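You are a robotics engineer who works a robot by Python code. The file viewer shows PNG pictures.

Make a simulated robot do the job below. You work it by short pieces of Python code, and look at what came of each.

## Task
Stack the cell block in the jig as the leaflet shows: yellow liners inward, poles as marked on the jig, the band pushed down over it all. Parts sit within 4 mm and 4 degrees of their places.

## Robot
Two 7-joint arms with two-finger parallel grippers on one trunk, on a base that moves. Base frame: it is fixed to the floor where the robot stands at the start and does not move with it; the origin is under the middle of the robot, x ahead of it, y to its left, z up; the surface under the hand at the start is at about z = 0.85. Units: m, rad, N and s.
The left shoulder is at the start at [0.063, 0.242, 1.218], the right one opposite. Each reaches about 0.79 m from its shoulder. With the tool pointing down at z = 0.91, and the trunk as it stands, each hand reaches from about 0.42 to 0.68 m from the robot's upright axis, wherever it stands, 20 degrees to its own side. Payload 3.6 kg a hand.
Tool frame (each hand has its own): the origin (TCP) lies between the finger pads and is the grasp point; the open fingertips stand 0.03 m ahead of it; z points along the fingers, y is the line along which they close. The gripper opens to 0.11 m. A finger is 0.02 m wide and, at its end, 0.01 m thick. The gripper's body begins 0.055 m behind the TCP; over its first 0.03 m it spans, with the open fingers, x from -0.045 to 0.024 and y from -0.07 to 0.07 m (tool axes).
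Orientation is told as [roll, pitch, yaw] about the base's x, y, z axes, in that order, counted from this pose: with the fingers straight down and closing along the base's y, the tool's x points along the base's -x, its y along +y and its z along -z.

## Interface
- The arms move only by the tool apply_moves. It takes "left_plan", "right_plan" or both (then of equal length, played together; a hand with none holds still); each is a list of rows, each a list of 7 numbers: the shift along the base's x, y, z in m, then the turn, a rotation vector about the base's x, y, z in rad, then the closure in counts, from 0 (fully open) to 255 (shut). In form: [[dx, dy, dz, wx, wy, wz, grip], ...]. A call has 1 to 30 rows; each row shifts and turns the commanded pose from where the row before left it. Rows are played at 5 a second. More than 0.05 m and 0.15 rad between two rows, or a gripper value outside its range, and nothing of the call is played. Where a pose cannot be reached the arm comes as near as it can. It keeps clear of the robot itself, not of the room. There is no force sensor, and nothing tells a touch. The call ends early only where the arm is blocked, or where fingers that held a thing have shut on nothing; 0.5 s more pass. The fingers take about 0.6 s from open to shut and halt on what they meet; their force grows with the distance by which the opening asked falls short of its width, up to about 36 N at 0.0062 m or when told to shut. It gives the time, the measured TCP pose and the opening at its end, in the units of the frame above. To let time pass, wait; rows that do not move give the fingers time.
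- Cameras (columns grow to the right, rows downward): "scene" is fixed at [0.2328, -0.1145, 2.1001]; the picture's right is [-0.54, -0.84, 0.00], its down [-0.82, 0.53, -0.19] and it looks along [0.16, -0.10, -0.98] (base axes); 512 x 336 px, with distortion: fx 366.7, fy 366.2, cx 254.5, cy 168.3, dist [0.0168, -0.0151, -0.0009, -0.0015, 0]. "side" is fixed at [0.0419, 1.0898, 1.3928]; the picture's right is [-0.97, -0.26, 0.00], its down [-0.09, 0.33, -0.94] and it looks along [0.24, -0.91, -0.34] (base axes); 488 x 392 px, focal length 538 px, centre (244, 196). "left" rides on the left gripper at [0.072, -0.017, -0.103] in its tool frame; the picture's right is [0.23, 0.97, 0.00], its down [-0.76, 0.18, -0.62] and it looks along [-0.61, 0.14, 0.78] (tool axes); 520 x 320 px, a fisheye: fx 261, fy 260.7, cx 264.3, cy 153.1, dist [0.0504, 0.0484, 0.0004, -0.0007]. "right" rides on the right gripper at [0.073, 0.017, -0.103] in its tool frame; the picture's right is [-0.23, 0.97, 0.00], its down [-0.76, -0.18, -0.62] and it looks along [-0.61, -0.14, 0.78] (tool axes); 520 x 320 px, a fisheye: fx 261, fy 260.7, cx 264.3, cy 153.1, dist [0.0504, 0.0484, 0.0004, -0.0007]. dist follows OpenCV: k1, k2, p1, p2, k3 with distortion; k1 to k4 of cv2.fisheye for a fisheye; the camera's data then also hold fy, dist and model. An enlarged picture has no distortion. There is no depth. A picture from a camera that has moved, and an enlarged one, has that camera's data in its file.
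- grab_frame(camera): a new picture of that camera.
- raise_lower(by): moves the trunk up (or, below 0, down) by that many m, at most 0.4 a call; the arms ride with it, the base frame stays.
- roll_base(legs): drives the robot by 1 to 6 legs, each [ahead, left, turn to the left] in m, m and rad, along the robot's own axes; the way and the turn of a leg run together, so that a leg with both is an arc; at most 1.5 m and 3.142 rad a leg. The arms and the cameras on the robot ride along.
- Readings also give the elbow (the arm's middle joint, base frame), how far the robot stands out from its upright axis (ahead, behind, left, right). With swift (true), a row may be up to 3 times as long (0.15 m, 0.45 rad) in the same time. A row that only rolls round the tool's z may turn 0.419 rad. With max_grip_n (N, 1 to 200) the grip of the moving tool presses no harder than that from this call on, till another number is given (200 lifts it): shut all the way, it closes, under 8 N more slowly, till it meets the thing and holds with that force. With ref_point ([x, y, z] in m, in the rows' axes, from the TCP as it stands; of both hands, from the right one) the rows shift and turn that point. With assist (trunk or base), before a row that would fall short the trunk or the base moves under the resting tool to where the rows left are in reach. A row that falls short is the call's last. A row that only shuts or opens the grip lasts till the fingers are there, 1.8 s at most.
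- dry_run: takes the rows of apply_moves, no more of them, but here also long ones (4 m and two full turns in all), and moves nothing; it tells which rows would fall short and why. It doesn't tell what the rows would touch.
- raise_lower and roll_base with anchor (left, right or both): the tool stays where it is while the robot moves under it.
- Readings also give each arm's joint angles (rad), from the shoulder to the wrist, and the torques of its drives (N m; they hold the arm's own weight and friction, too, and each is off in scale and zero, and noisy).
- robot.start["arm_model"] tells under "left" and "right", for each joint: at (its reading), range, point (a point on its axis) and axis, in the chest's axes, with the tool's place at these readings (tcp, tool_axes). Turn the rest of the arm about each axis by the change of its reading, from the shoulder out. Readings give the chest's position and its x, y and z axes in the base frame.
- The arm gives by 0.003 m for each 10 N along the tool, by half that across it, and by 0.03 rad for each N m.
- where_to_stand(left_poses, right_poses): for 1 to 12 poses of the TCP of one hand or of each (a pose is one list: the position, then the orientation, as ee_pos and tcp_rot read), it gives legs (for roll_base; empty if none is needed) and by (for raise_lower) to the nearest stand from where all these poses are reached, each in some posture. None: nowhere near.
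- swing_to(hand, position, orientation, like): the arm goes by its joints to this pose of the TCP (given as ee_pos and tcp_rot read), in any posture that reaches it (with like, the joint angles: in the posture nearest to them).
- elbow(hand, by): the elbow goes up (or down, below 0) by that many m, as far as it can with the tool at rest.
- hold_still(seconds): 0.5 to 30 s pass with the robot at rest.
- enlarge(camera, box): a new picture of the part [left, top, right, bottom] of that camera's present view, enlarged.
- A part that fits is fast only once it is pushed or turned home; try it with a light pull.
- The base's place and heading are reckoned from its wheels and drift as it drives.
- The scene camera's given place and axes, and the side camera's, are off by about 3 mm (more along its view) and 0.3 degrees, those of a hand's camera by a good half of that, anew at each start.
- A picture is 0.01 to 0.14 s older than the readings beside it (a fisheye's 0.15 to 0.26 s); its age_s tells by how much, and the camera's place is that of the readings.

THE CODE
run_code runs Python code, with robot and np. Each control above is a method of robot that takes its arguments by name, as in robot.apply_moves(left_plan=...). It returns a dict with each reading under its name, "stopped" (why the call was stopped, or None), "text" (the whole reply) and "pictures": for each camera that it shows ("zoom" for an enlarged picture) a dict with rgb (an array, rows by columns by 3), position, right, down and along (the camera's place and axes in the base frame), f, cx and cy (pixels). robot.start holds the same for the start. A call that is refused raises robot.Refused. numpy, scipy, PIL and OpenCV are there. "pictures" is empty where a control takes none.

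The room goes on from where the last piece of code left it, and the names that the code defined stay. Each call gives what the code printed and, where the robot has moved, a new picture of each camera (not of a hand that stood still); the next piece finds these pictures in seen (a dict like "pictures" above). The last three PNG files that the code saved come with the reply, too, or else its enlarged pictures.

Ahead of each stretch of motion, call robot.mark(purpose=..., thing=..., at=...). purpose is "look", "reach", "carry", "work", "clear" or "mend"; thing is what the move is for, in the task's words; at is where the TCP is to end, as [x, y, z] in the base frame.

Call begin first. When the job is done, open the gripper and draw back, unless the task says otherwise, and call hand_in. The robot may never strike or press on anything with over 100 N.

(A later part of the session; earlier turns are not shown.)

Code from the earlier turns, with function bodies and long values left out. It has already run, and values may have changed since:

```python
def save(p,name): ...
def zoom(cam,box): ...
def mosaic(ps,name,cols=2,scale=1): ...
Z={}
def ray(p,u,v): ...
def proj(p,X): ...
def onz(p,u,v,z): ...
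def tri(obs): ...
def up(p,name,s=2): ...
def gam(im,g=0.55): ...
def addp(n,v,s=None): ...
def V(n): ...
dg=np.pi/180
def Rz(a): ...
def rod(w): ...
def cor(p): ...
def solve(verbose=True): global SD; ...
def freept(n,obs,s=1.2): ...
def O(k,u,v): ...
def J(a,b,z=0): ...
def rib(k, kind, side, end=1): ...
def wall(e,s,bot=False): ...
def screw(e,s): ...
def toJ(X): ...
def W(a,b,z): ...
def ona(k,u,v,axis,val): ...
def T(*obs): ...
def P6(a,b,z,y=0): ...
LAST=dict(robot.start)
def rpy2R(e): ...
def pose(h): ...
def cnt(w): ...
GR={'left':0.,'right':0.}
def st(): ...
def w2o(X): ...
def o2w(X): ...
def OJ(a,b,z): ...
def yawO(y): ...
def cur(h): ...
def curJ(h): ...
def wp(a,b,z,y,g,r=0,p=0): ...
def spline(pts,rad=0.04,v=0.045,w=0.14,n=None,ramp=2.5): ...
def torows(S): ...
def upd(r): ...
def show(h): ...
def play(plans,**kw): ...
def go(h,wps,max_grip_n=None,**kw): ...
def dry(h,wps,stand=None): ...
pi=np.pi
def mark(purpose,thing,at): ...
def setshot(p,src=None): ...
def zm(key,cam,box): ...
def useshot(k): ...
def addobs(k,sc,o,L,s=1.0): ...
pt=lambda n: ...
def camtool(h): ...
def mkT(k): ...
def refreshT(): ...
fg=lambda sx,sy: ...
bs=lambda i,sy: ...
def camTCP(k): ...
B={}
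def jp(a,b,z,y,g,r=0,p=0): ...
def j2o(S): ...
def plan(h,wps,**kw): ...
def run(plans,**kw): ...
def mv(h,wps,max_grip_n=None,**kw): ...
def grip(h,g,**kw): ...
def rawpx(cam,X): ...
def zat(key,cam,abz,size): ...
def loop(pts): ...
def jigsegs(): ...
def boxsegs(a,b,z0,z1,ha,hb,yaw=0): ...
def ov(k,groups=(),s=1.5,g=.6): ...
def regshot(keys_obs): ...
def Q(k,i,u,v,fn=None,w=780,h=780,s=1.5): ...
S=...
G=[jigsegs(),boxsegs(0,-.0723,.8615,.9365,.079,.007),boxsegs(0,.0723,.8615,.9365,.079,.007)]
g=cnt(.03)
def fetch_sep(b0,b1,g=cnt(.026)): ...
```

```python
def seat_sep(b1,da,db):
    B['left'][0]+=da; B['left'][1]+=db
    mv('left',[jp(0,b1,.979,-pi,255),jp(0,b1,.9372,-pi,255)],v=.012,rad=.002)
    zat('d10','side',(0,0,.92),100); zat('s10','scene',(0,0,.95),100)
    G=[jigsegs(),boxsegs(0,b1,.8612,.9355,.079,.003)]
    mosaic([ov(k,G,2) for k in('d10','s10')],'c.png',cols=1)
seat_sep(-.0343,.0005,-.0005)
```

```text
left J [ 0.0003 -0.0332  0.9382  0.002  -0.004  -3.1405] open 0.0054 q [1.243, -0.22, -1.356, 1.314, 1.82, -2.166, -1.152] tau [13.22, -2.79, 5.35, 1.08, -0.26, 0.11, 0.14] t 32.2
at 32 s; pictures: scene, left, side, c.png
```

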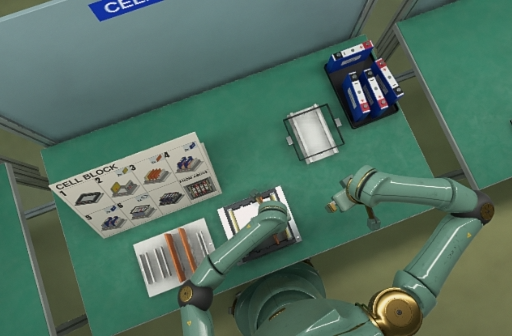

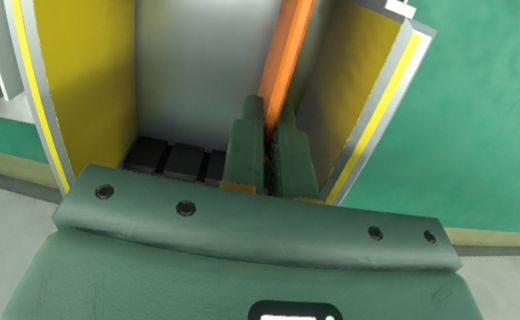

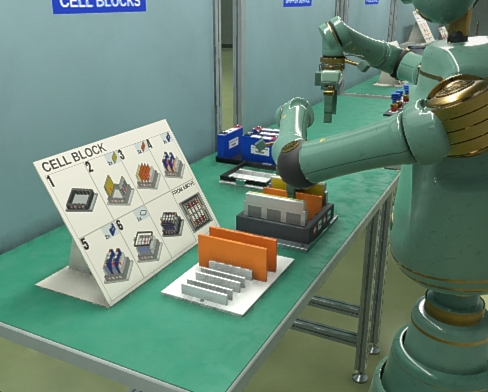

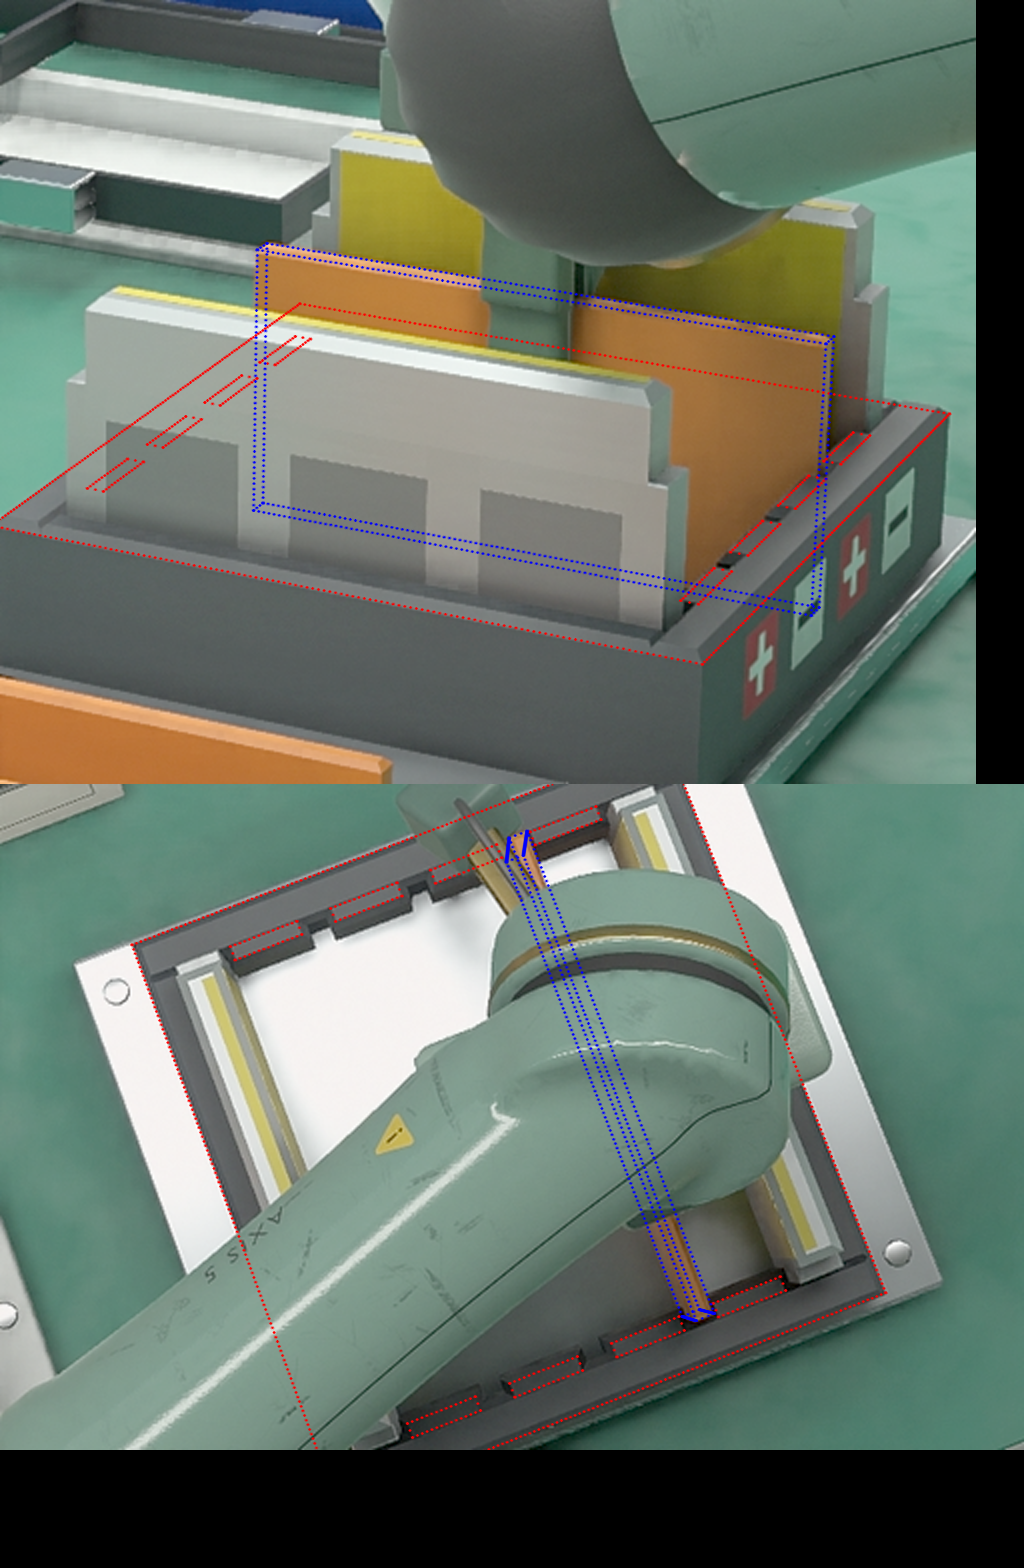

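```python
mark('clear','orange separator',OJ(*B['left'][:3]))
grip('left',cnt(.02))
fetch_sep(.2416,0.)
```

```text
left J [ 0.0008 -0.0333  0.9377  0.002  -0.006  -3.1405] open 0.0203 q [1.243, -0.222, -1.354, 1.311, 1.819, -2.164, -1.155] tau [13.42, -3.66, 5.91, 1.44, -0.03, 0.07, 0.17] t 32.8
left J [ 0.0002  0.2421  0.9347  0.     -0.006  -3.1425] open 0.0262 q [1.082, 0.518, -1.087, 1.812, 1.93, -2.299, -1.41] tau [13.58, 2.04, 6.0, 1.54, 0.0, 0.12, 0.16] t 35.7
left J [-0.0004  0.2425  0.9343  0.     -0.006  -3.1425] open 0.0053 q [1.08, 0.52, -1.087, 1.813, 1.929, -2.297, -1.41] tau [13.68, 1.87, 6.52, 1.24, 0.02, 0.16, 0.13] t 36.2
left J [ 0.0017  0.0014  0.9841  0.     -0.006  -3.1425] open 0.0053 q [1.354, -0.11, -1.339, 1.461, 2.009, -2.243, -1.056] tau [14.0, -1.45, 6.77, 0.95, -0.02, 0.1, 0.09] t 39.2
at 39 s; pictures: scene, left, side, a.png, b.png
```

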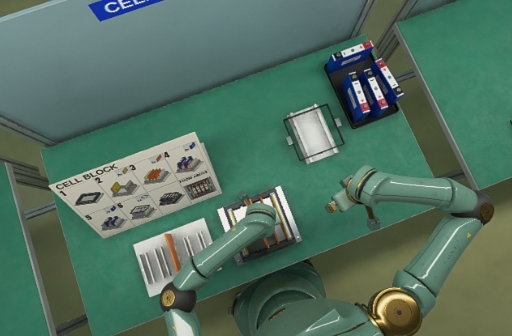

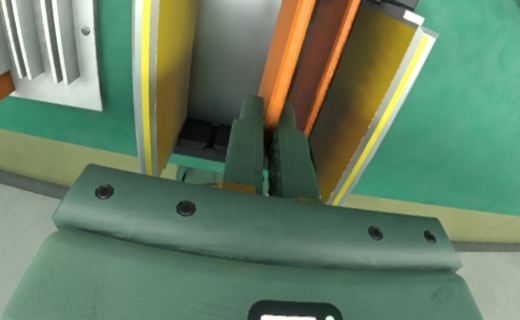

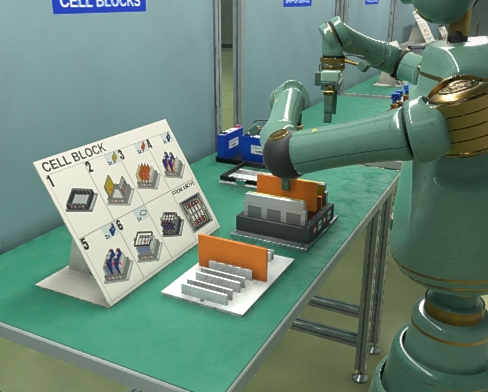

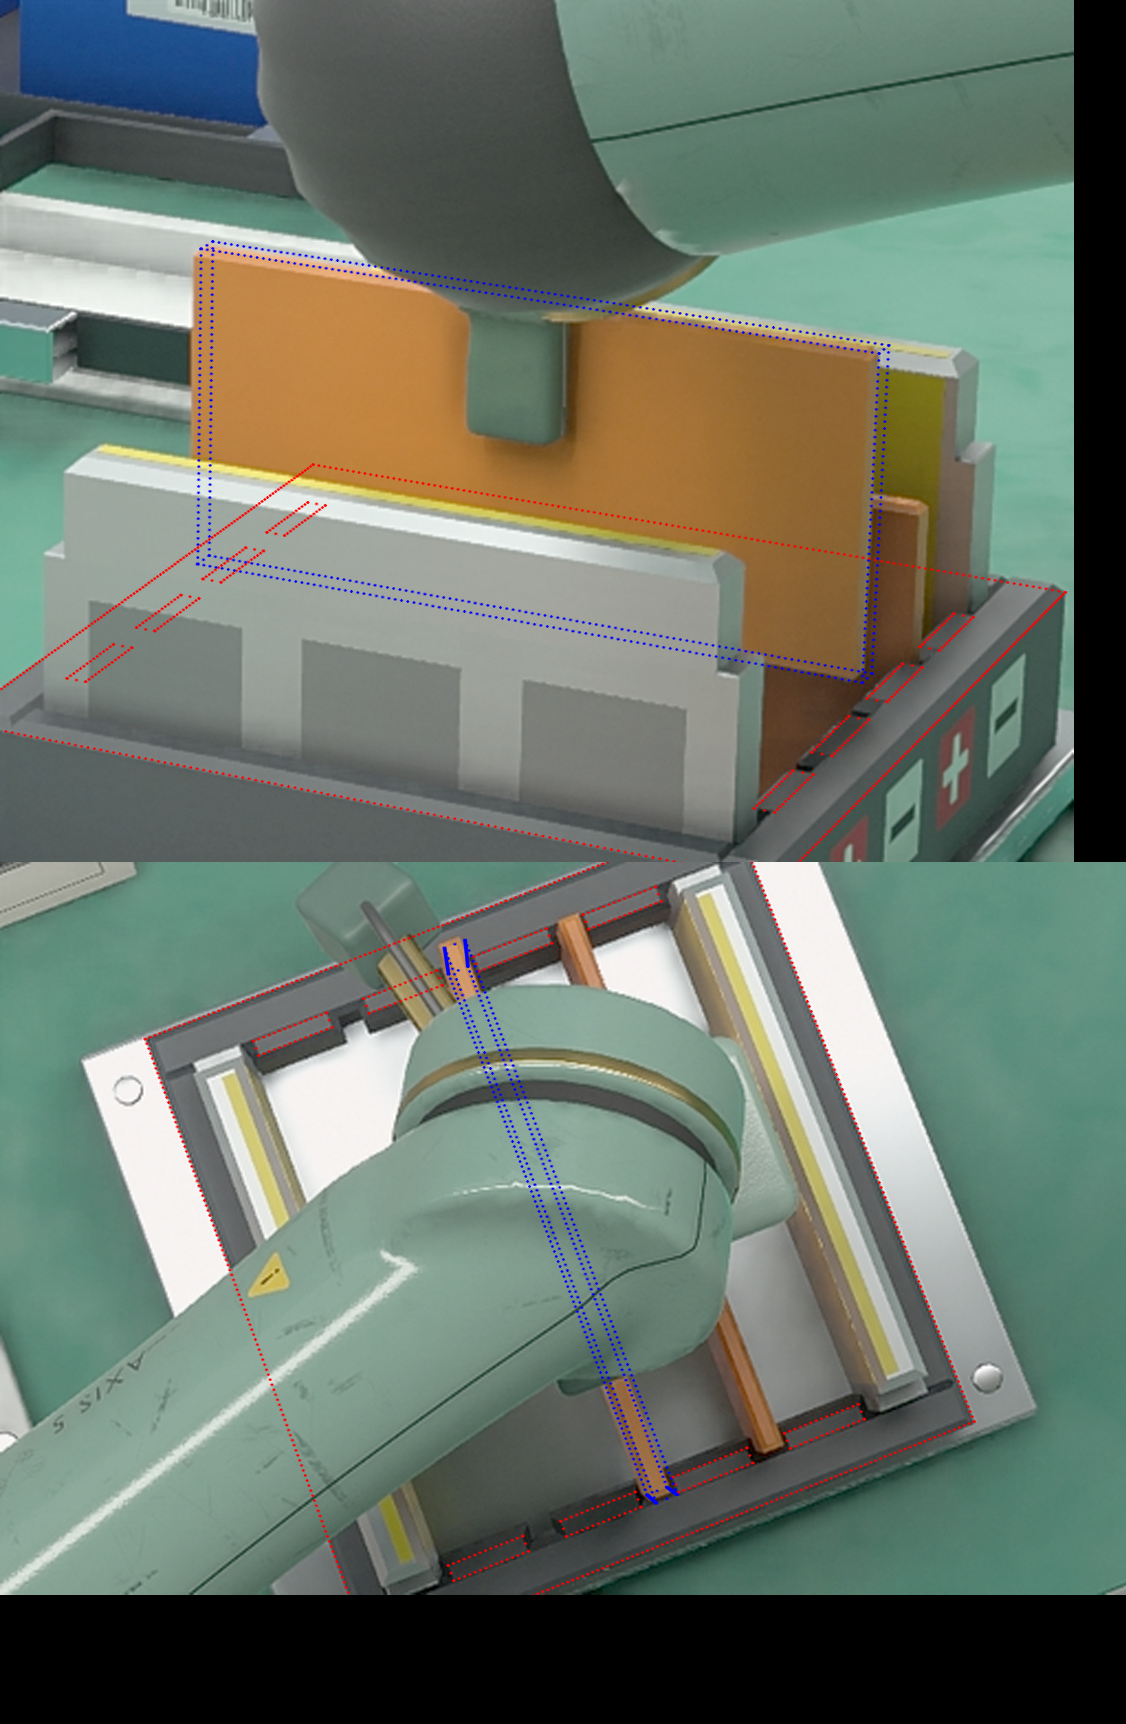

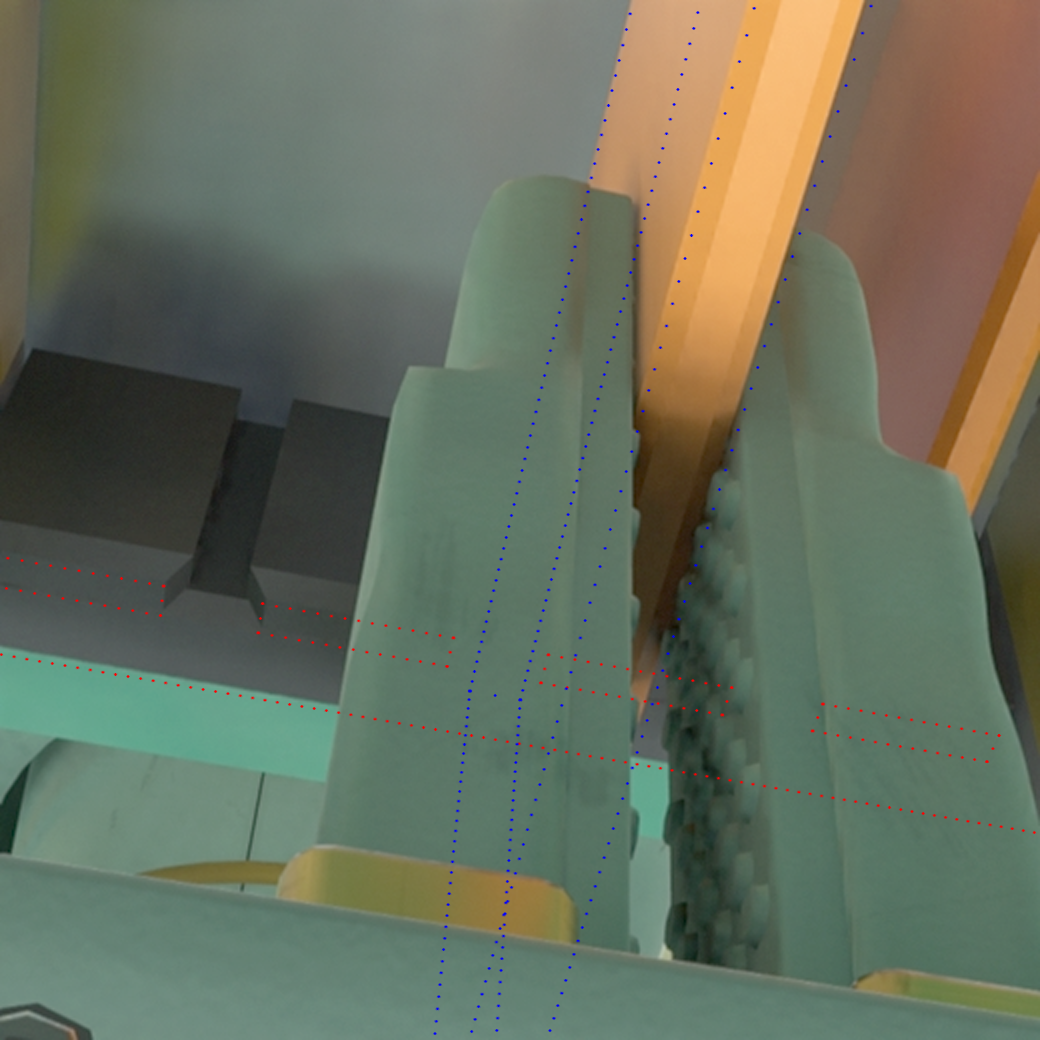

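```python
seat_sep(0.,.0012,.0007)
```

```text
left J [ 0.0002  0.0007  0.9376  0.     -0.006  -3.1425] open 0.0053 q [1.225, -0.117, -1.337, 1.426, 1.845, -2.203, -1.136] tau [12.0, -2.37, 5.86, 0.8, 0.14, 0.1, 0.02] t 40.8
at 41 s; pictures: scene, left, side, c.png
```

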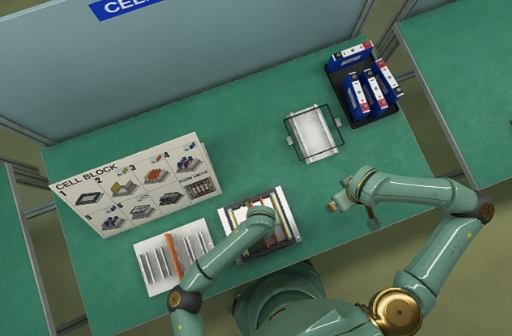

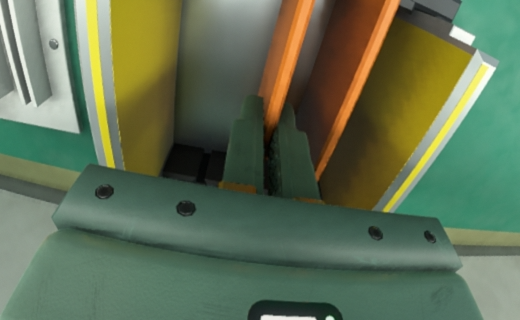

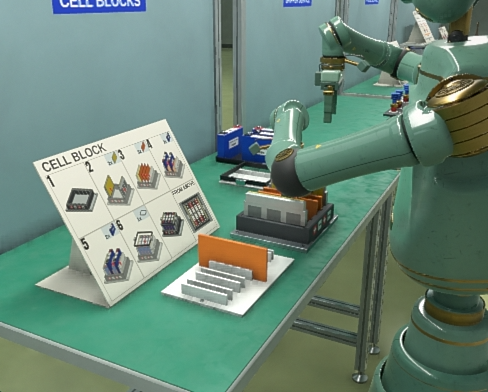

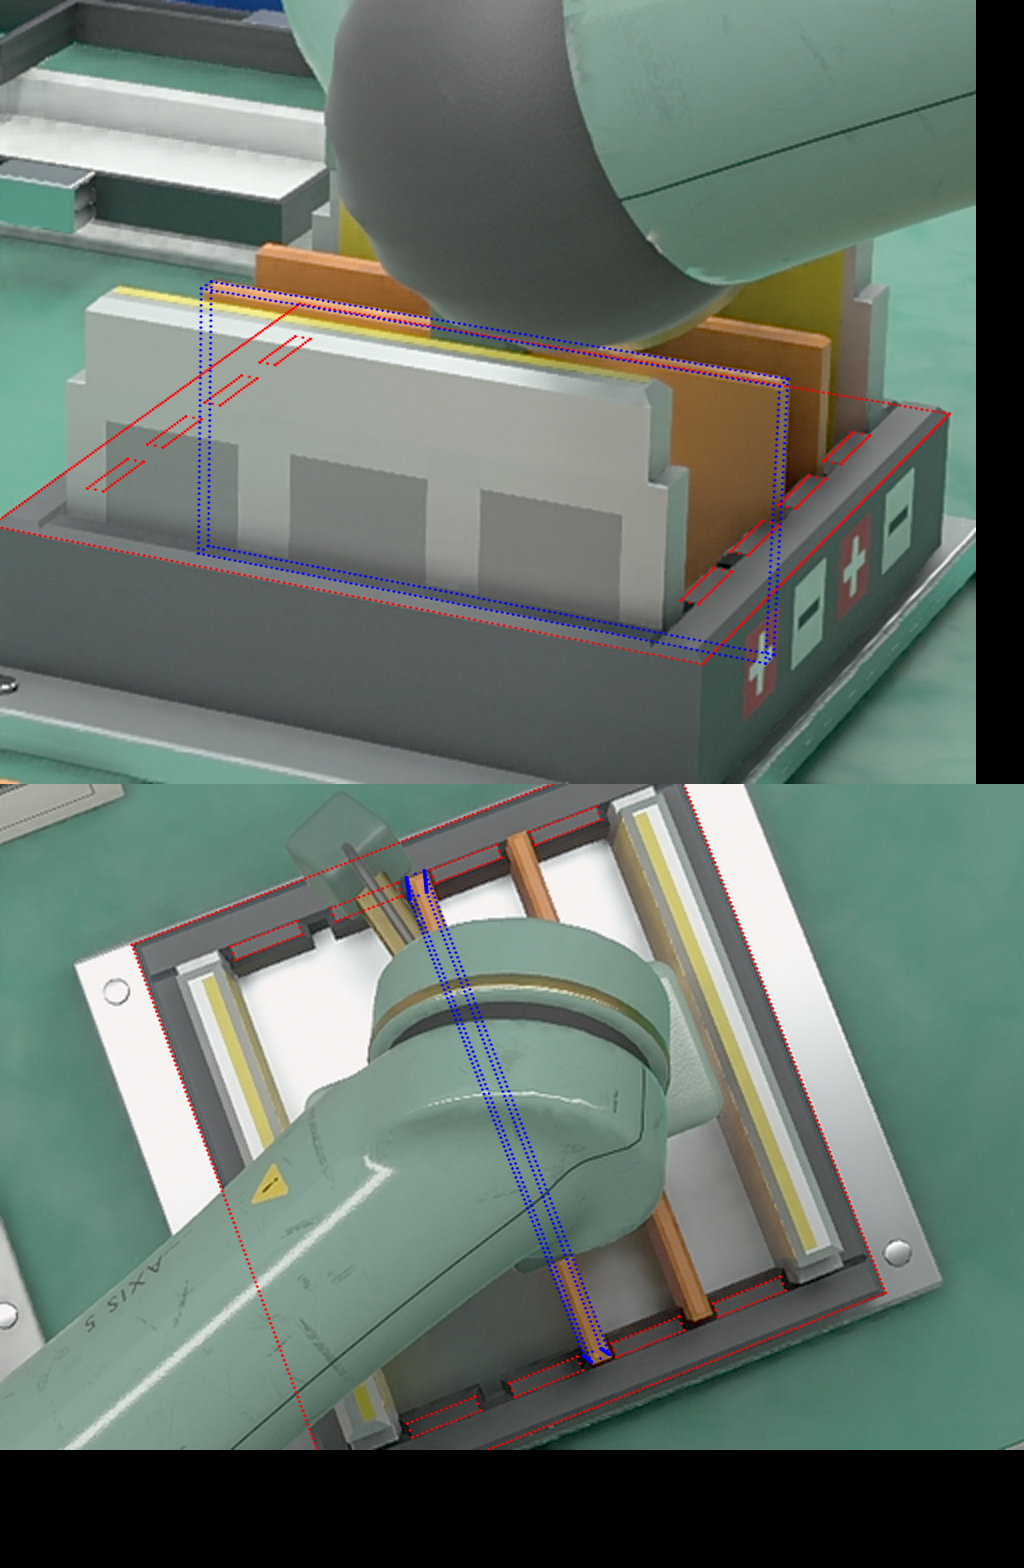

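```python
mark('clear','orange separator',OJ(*B['left'][:3]))
grip('left',cnt(.02))
B['left'][4]=-.005
fetch_sep(.288,.0343)
```

```text
left J [-0.0005 -0.0006  0.9361  0.     -0.006  -3.1425] open 0.0207 q [1.222, -0.117, -1.337, 1.422, 1.84, -2.199, -1.141] tau [13.33, -2.99, 6.13, 1.49, 0.0, 0.12, 0.12] t 41.4
left J [-0.0001  0.2898  0.9329 -0.003  -0.002  -3.1435] open 0.0263 q [1.035, 0.611, -1.007, 1.808, 1.92, -2.292, -1.536] tau [13.13, 2.37, 6.32, 1.12, -0.14, 0.13, 0.12] t 44.3
left J [ 0.0001  0.2893  0.9316  0.002   0.004  -3.1415] open 0.0053 q [1.03, 0.616, -1.0, 1.817, 1.913, -2.285, -1.539] tau [13.55, 2.72, 6.37, 1.26, -0.1, 0.08, 0.09] t 44.8
left J [-0.0001  0.0336  0.9843  0.001  -0.001  -3.1425] open 0.0053 q [1.347, -0.009, -1.33, 1.564, 2.028, -2.258, -1.051] tau [13.93, -1.25, 6.63, 0.88, -0.1, 0.14, 0.14] t 47.9
at 48 s; pictures: scene, left, side, a.png, b.png
```

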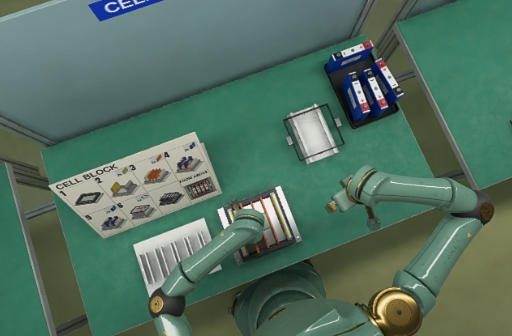

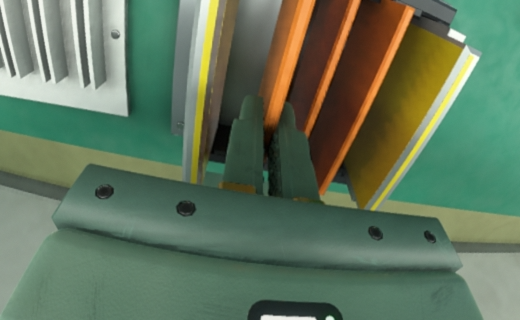

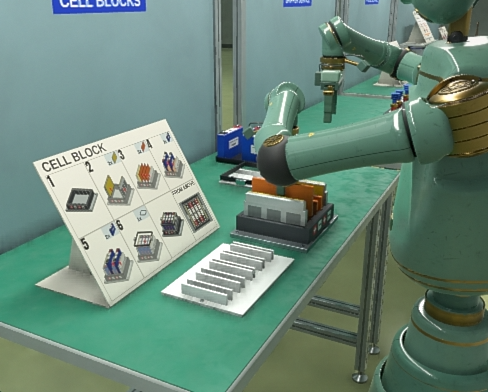

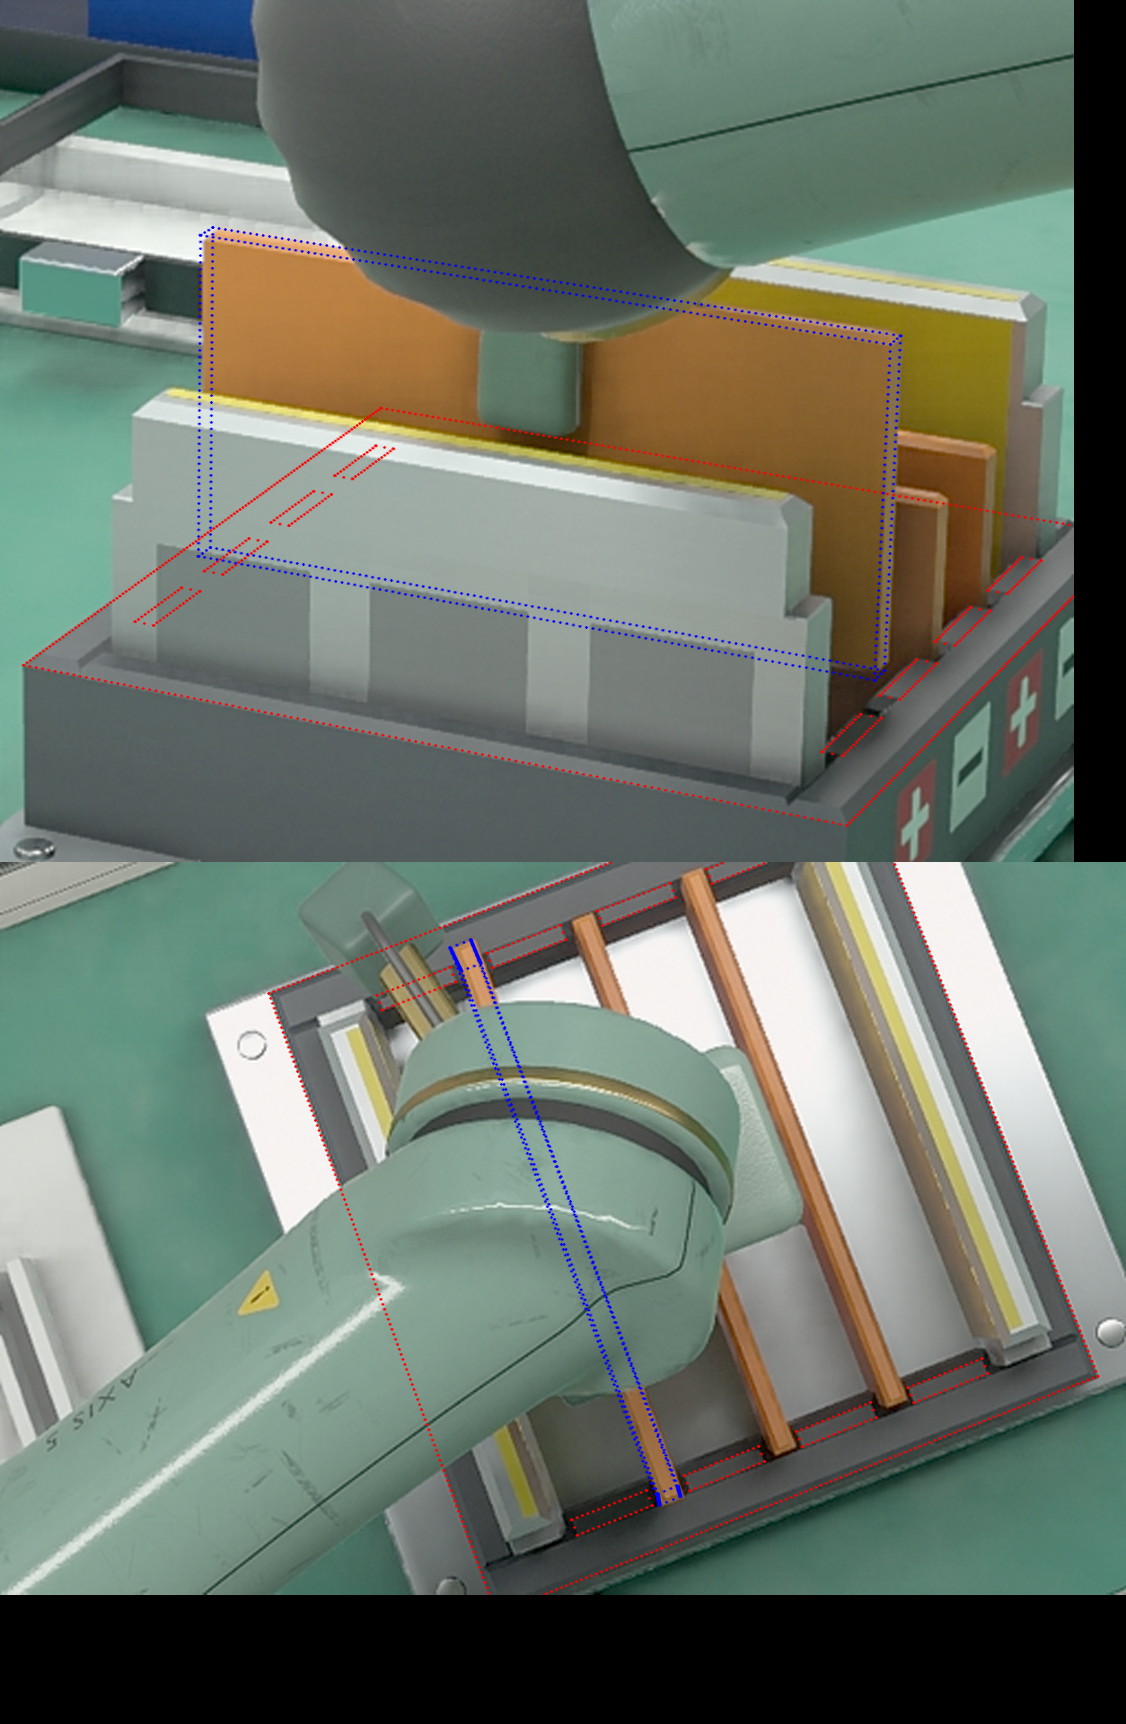

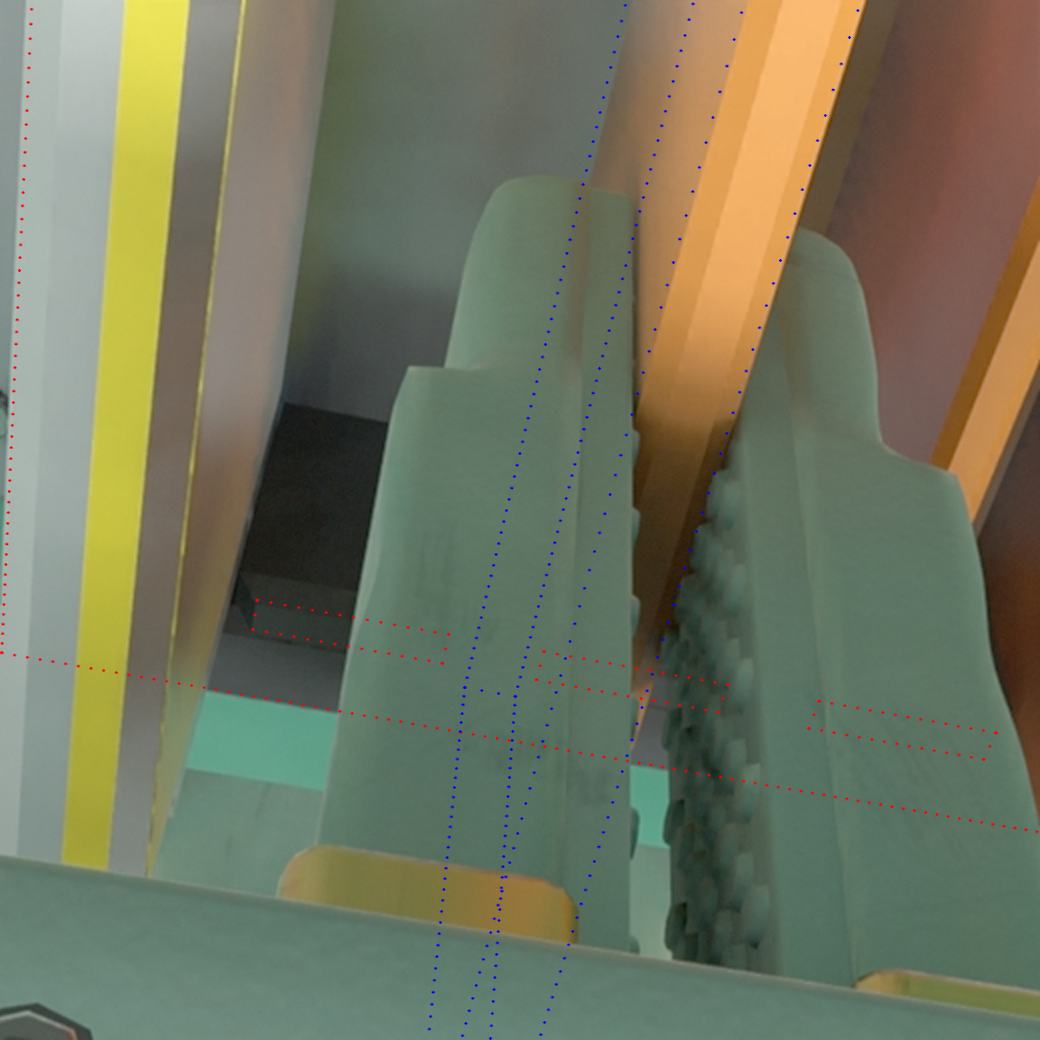

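```python
seat_sep(.0343,-.0001,-.0006)
for n in ('c1+','c1-','c1o','c2+','c2-','c2o','c3+','c3-','c3o','c4-','bfl','bfr','bnl','bnr'): print(n,toJ(V('pt_'+n)))
print('leg',ona('d0',360,380,2,0.0),ona('d0',375,351,2,0.0),'table corner',ona('d0',400,169,2,.85))
def standJ(a,b,hd):
    X=OJ(a,b,0); return (X[0],X[1],yawO(hd*dg))
cellseq=[wp(.286,-.465,1.05,0,0),wp(.286,-.465,.965,0,0),wp(.286,-.465,1.1,0,0),wp(0,.051,1.1,0,0),wp(0,.051,.98,0,0),wp(0,.051,1.03,0,0),wp(.298,-.58,1.03,0,0),wp(.298,-.58,.965,0,0),wp(.298,-.58,1.05,0,0),wp(.431,-.505,1.03,-pi/2,0),wp(.431,-.505,.965,-pi/2,0),wp(.431,-.505,1.03,-pi/2,0),wp(0,-.051,1.1,0,0),wp(0,-.051,.98,0,0)]
for s in [(-.30,-.25,30),(-.30,-.25,20),(-.32,-.25,35),(-.34,-.25,40),(-.34,-.28,45),(-.31,-.2,30),(-.33,-.2,40)]:
    print(s,dry('right',cellseq,standJ(*s))['text'])
```

```text
left J [-0.0001  0.0351  0.938   0.      0.004  -3.1415] open 0.0053 q [1.215, -0.014, -1.321, 1.529, 1.859, -2.222, -1.134] tau [12.51, -2.84, 5.97, 0.42, -0.09, 0.23, 0.06] t 49.7
c1+ [ 0.2319 -0.4602  0.9601]
c1- [ 0.3401 -0.4701  0.9587]
c1o [ 0.2862 -0.4649  0.951 ]
c2+ [ 0.2236 -0.5202  0.9596]
c2- [ 0.3321 -0.5221  0.9591]
c2o [ 0.278  -0.5211  0.951 ]
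c3+ [ 0.3519 -0.5753  0.958 ]
c3- [ 0.2441 -0.5861  0.959 ]
c3o [ 0.2984 -0.5803  0.9506]
c4- [ 0.4307 -0.4515  0.9591]
bfl [ 0.307  -0.2064  0.8848]
bfr [ 0.3075 -0.3743  0.8833]
bnl [ 0.1522 -0.2064  0.8846]
bnr [ 0.1526 -0.3732  0.8845]
leg [-0.0939 -0.5801  0.    ] [-0.0998 -0.7902  0.    ] table corner [-0.1502 -0.6425  0.85  ]
(-0.3, -0.25, 30) right hand would fall short: row 4, 5, 6, 7, 13, 14 (row 4: the arm would meet the other arm; short by 0.294 m and 0.0 rad; the last pose is in reach with the trunk moved by -0.15 m; with assist the robot looks for a place from which the rows are in reach)
(-0.3, -0.25, 20) right hand would fall short: row 4, 5, 6, 7, 13, 14 (row 4: the arm would meet the other arm; short by 0.352 m and 0.0 rad; the last pose is in reach with the trunk moved by -0.15 m; with assist the robot looks for a place from which the rows are in reach)
(-0.32, -0.25, 35) right hand would fall short: row 4, 5, 6, 7, 13, 14 (row 4: the arm would meet the other arm; short by 0.237 m and 0.0 rad; the last pose is in reach with the trunk moved by -0.15 m; with assist the robot looks for a place from which the rows are in reach)
(-0.34, -0.25, 40) right hand would fall short: row 4, 5, 6, 7, 13, 14 (row 4: the arm would meet the other arm; short by 0.165 m and 0.0 rad; the last pose is in reach with the trunk moved by -0.2 m; with assist the robot looks for a place from which the rows are in reach)
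(-0.34, -0.28, 45) right hand would fall short: row 4, 5, 6, 7, 13, 14 (row 4: the arm would meet the other arm; short by 0.126 m and 0.0 rad; the last pose is in reach with the trunk moved by -0.2 m; with assist the robot looks for a place from which the rows are in reach)
(-0.31, -0.2, 30) right hand would fall short: row 4, 5, 6, 7, 13, 14 (row 4: the arm would meet the other arm; short by 0.249 m and 0.0 rad; the last pose is in reach with the trunk moved by -0.15 m; with assist the robot looks for a place from which the rows are in reach)
(-0.33, -0.2, 40) right hand would fall short: row 4, 5, 6, 7, 13, 14 (row 4: the arm would meet the other arm; short by 0.166 m and 0.0 rad; the last pose is in reach with the trunk moved by -0.15 m; with assist the robot looks for a place from which the rows are in reach)
at 50 s; pictures: scene, left, side, c.png
```

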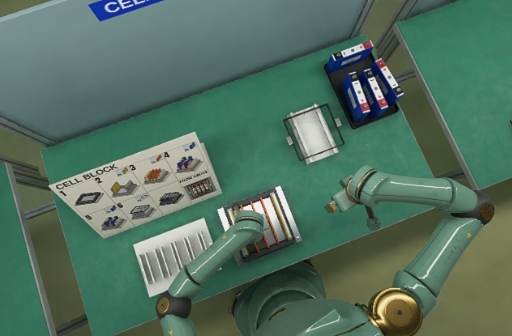

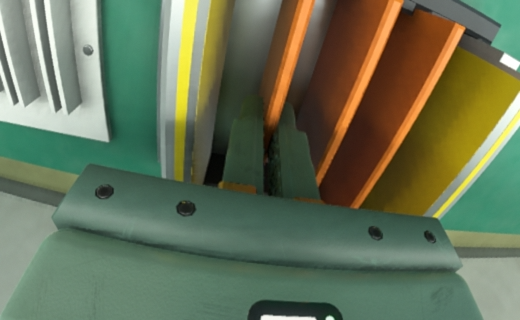

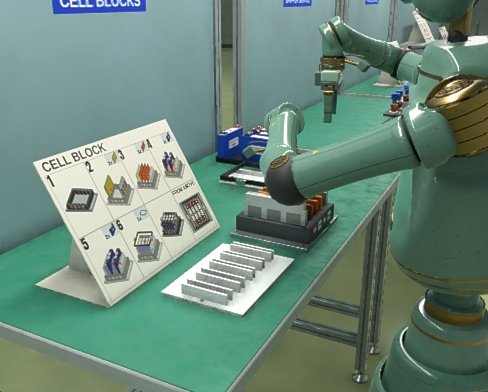

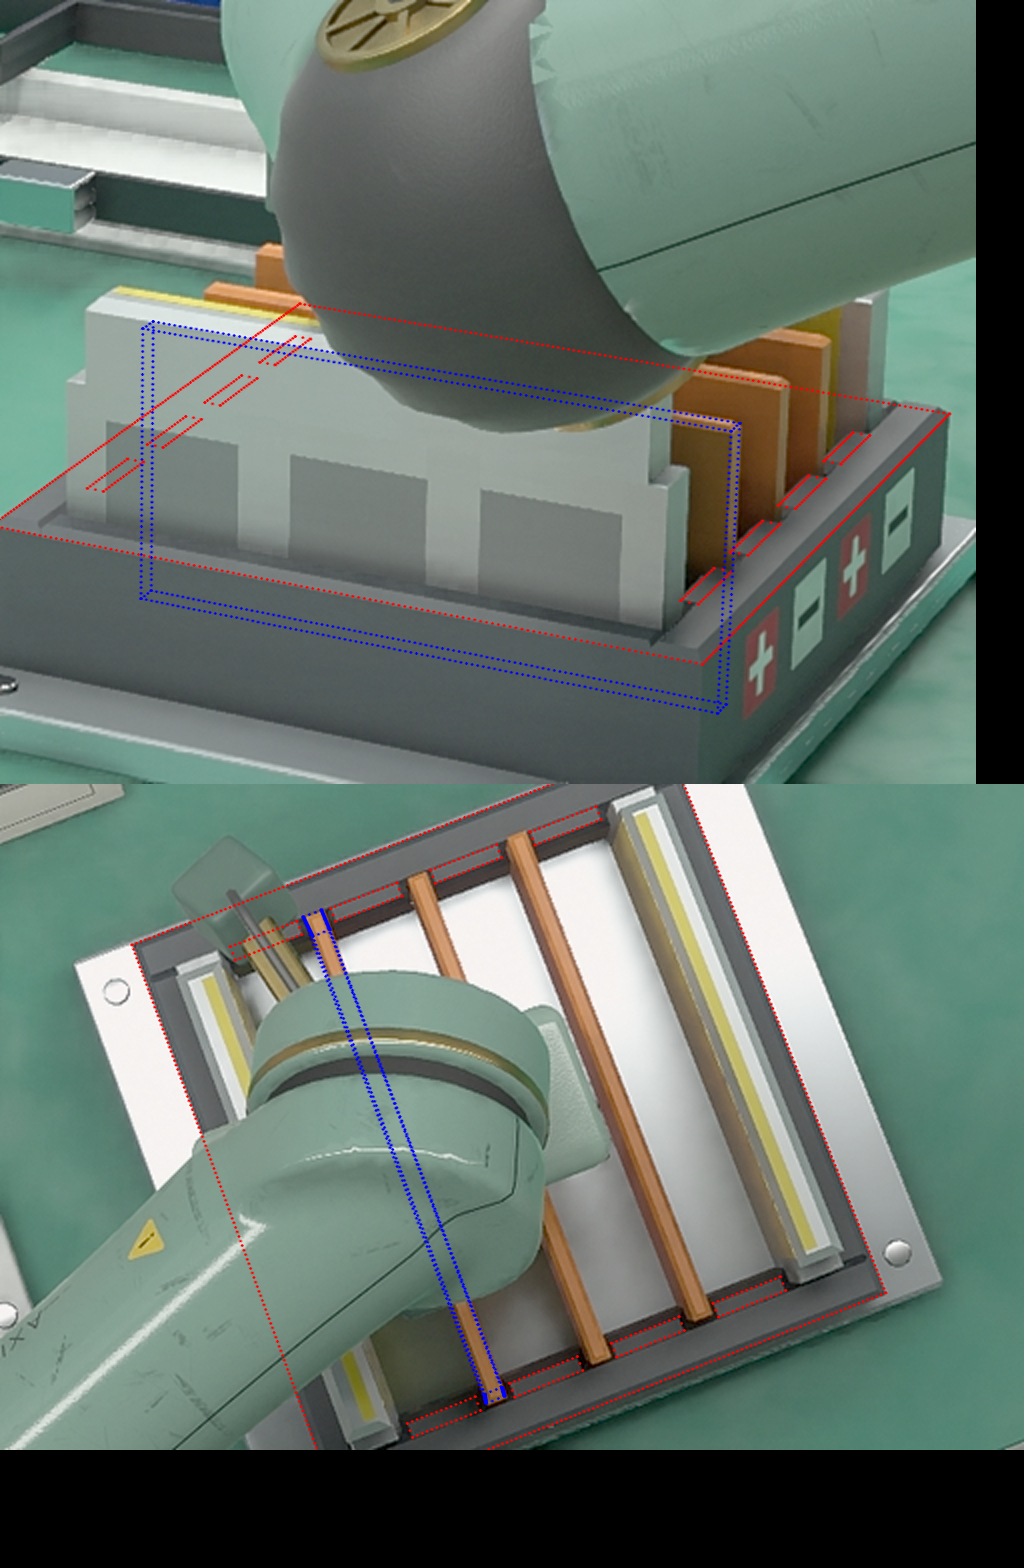

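```python
def tf(q,stand):
    q=np.array(q); c=np.array(LAST['robot x, y, heading'])
    q[:3]=Rz(c[2]-stand[2])@(q[:3]-[stand[0],stand[1],0])+[c[0],c[1],0]; q[5]+=c[2]-stand[2]; return q
def rel(x,y,z,yaw,g=0): return tf([x,y,z,0,0,yaw,g],(0,0,0))
def dry2(L,R): return robot.dry_run(left_plan=torows([cur('left')]+L),right_plan=torows([cur('right')]+R))['text']
park=rel(.35,.36,1.10,-2.1); upL=cur('left')+[0,0,.1,0,0,0,0]
for s in [(-.30,-.25,30),(-.30,-.25,20),(-.32,-.25,35),(-.34,-.25,40),(-.34,-.28,45),(-.31,-.2,30),(-.33,-.2,40),(-.35,-.22,50)]:
    R=[cur('right')]*2+[tf(q,standJ(*s)) for q in cellseq]
    print(s,dry2([upL]+[park]*(len(R)-1),R))
bseq=[(.23,-.29,.98),(.23,-.29,.895),(.23,-.29,1.02),(0,0,1.02),(0,0,.96),(0,0,1.05)]
for s in [(-.30,-.25,20),(-.32,-.25,10),(-.32,-.25,0),(-.34,-.25,0),(-.34,-.25,5),(-.34,-.25,-10),(-.33,-.2,0),(-.35,-.22,0)]:
    L=[upL,park]+[tf(wp(a,b+.096,z,-pi/2,0),standJ(*s)) for a,b,z in bseq]
    R=[cur('right')]*2+[tf(wp(a,b-.096,z,pi/2,0),standJ(*s)) for a,b,z in bseq]
    print('band',s,dry2(L,R))
```

```text
(-0.3, -0.25, 30) every row is in reach
(-0.3, -0.25, 20) every row is in reach
(-0.32, -0.25, 35) every row is in reach
(-0.34, -0.25, 40) every row is in reach
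(-0.34, -0.28, 45) every row is in reach
(-0.31, -0.2, 30) every row is in reach
(-0.33, -0.2, 40) every row is in reach
(-0.35, -0.22, 50) every row is in reach
band (-0.3, -0.25, 20) left hand would fall short: row 4 (row 4: joint 2 at its end (1 is at the shoulder); short by 0.015 m and 0.0 rad; another posture of the arm reaches the last pose; with assist the robot looks for a place from which the rows are in reach)
band (-0.32, -0.25, 10) every row is in reach
band (-0.32, -0.25, 0) every row is in reach
band (-0.34, -0.25, 0) every row is in reach
band (-0.34, -0.25, 5) every row is in reach
band (-0.34, -0.25, -10) right hand would fall short: row 6, 7, 8 (row 6: joint 2 at its end (1 is at the shoulder); short by 0.02 m and 0.0 rad; no clear posture reaches the last pose from here; it does with the base 0.0 m ahead and 0.1 to the left and the trunk moved by -0.15; with assist the robot looks for a place from which the rows are in reach)
band (-0.33, -0.2, 0) every row is in reach
band (-0.35, -0.22, 0) every row is in reach
at 50 s; pictures: scene, side
```

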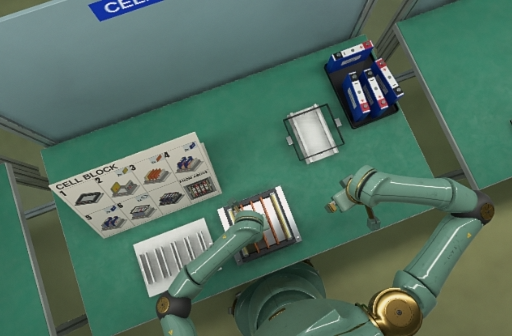

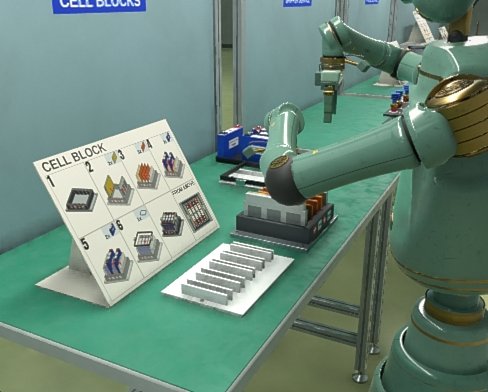

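```python
S2=(-.335,-.235,38)
for s in [S2,(-.345,-.225,36)]:
    R=[cur('right')]*2+[tf(q,standJ(*s)) for q in cellseq]
    t=dry2([upL]+[park]*(len(R)-1),R); print(s,t)
    if s==S2: assert t.startswith('every')
pj=toJ(o2w(park[:3]))
mark('clear','orange separator',park)
g=cnt(.02); grip('left',g)
mv('left',[jp(0,.0343,1.02,-pi,g),jp(0,.06,1.08,-pi+.15,g),jp(*pj,park[5]-yawO(0),cnt(.05))],rad=[.02,.05])
def roll_to(s):
    x,y,hd=standJ(*s); c=np.array(LAST['robot x, y, heading']); d=Rz(-c[2])@[x-c[0],y-c[1],0]; th=hd-c[2]
    v=Rz(-th/2)@d/np.sinc(th/2/pi); print('leg',v,th)
    r=upd(robot.roll_base(legs=[[float(v[0]),float(v[1]),float(th)]])); c=LAST['robot x, y, heading']; print(r['text']); print('stand',toJ(o2w([c[0],c[1],0])),(c[2]-yawO(0))/dg)
mark('reach','cell',OJ(.286,-.465,.972))
roll_to(S2)
addp('st2',V('st1'),[.008,.008,.02]); STAND='st2'
zat('r11','right',(.23,-.29,.885),200); zat('l11','left',(0,0,.9),200)
def bandsegs(): return loop([V('pt_'+n) for n in('bfl','bfr','bnr','bnl')])
mosaic([ov('r11',[bandsegs()],2)],'a.png',cols=1)
```

```text
(-0.335, -0.235, 38) every row is in reach
(-0.345, -0.225, 36) every row is in reach
left J [ 0.      0.0343  0.9367  0.      0.004  -3.1415] open 0.0204 q [1.213, -0.014, -1.321, 1.525, 1.857, -2.222, -1.138] tau [13.52, -2.77, 6.22, 1.23, 0.05, 0.04, 0.11] t 50.2
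left J [-0.1505  0.4421  1.1003  0.      0.     -1.8883] open 0.0504 q [1.733, 1.431, -1.346, 2.232, 2.531, -2.222, -0.489] tau [7.07, 0.87, 6.39, -2.74, 0.06, 0.05, 0.14] t 53.7
leg [-0.0312 -0.2639  0.    ] 0.45352736258270304
time: 56.0
left_ee_pos: [0.0371, 0.163, 1.1001]
left_tcp_rot: [0.001, -0.001, -1.65]
left_opening: 0.0504
left_joint angles: [1.735, 1.431, -1.346, 2.234, 2.534, -2.224, -0.485]
left_joint torques: [7.19, 0.52, 6.35, -2.57, 0.02, 0.17, 0.1]
left_elbow: [-0.2329, 0.2363, 1.2262]
right_ee_pos: [0.3271, -0.474, 1.1181]
right_tcp_rot: [-0.002, -0.001, 0.45]
right_opening: 0.11
right_joint angles: [1.461, 1.37, -0.972, 2.297, 2.702, -2.402, 1.855]
right_joint torques: [6.35, 2.48, 5.43, -0.45, 0.05, -0.07, 0.1]
right_elbow: [0.2507, -0.7388, 1.2153]
trunk travel left (down, up): [-0.333, 0.43]
robot x, y, heading: [-0.1182, -0.3107, 0.444]
stands out: [0.408, 0.303, 0.615, 0.612]
chest position: [-0.0814, -0.2949, 1.2196]
chest axes: [[0.895, 0.4297, -0.12], [-0.4329, 0.9015, -0.0007], [0.1079, 0.0525, 0.9928]]
stand [-0.3309 -0.2378  0.    ] 37.62600967265951
at 56 s; pictures: scene, right, left, side, a.png
```

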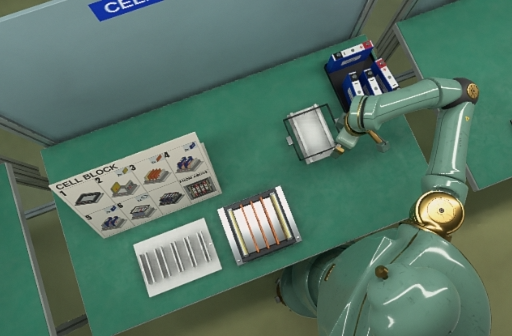

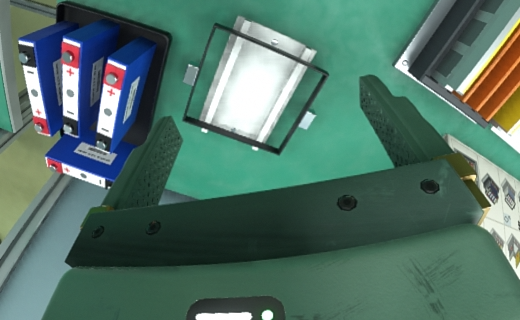

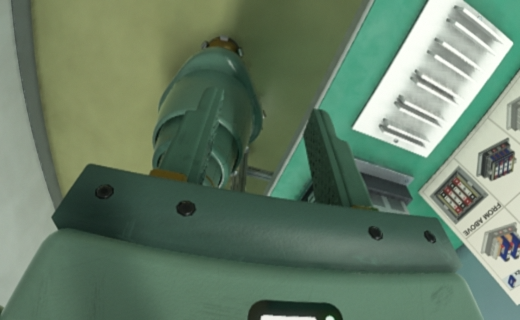

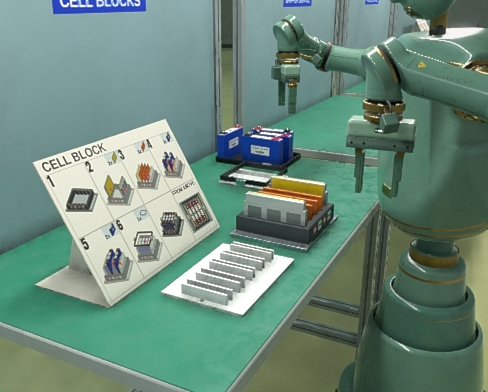

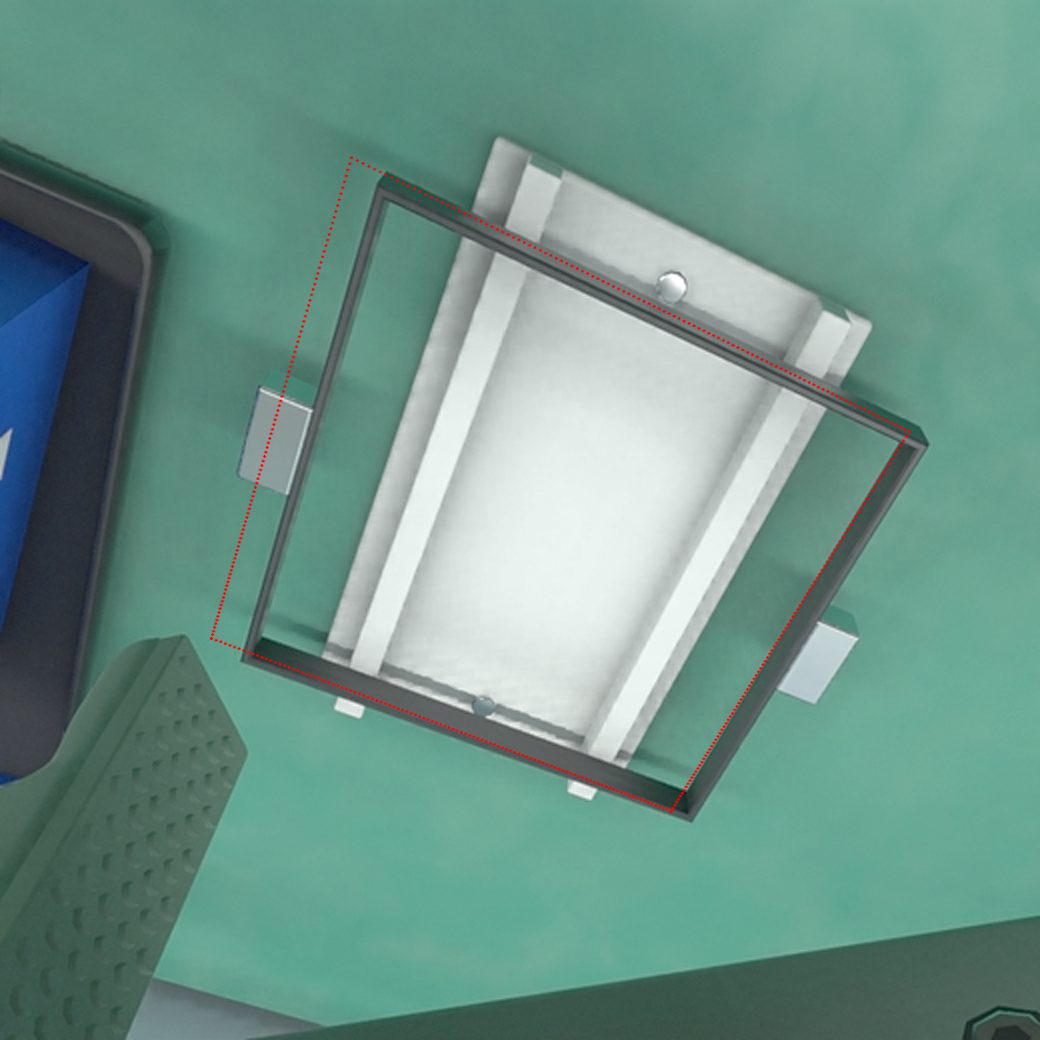

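```python
zm('r11c','right',[10,40,160,195]); zm('r11j','right',[390,30,520,160]); zm('l11r','left',[340,100,460,220])
up({'rgb':gam(Z['r11c']['rgb'],.8)},'a.png',2.5);up({'rgb':gam(Z['r11j']['rgb'])},'b.png');mosaic([ov('l11r',[jigsegs()],2,.8)],'c.png',cols=1)
```

```text
at 56 s; pictures: a.png, b.png, c.png
```

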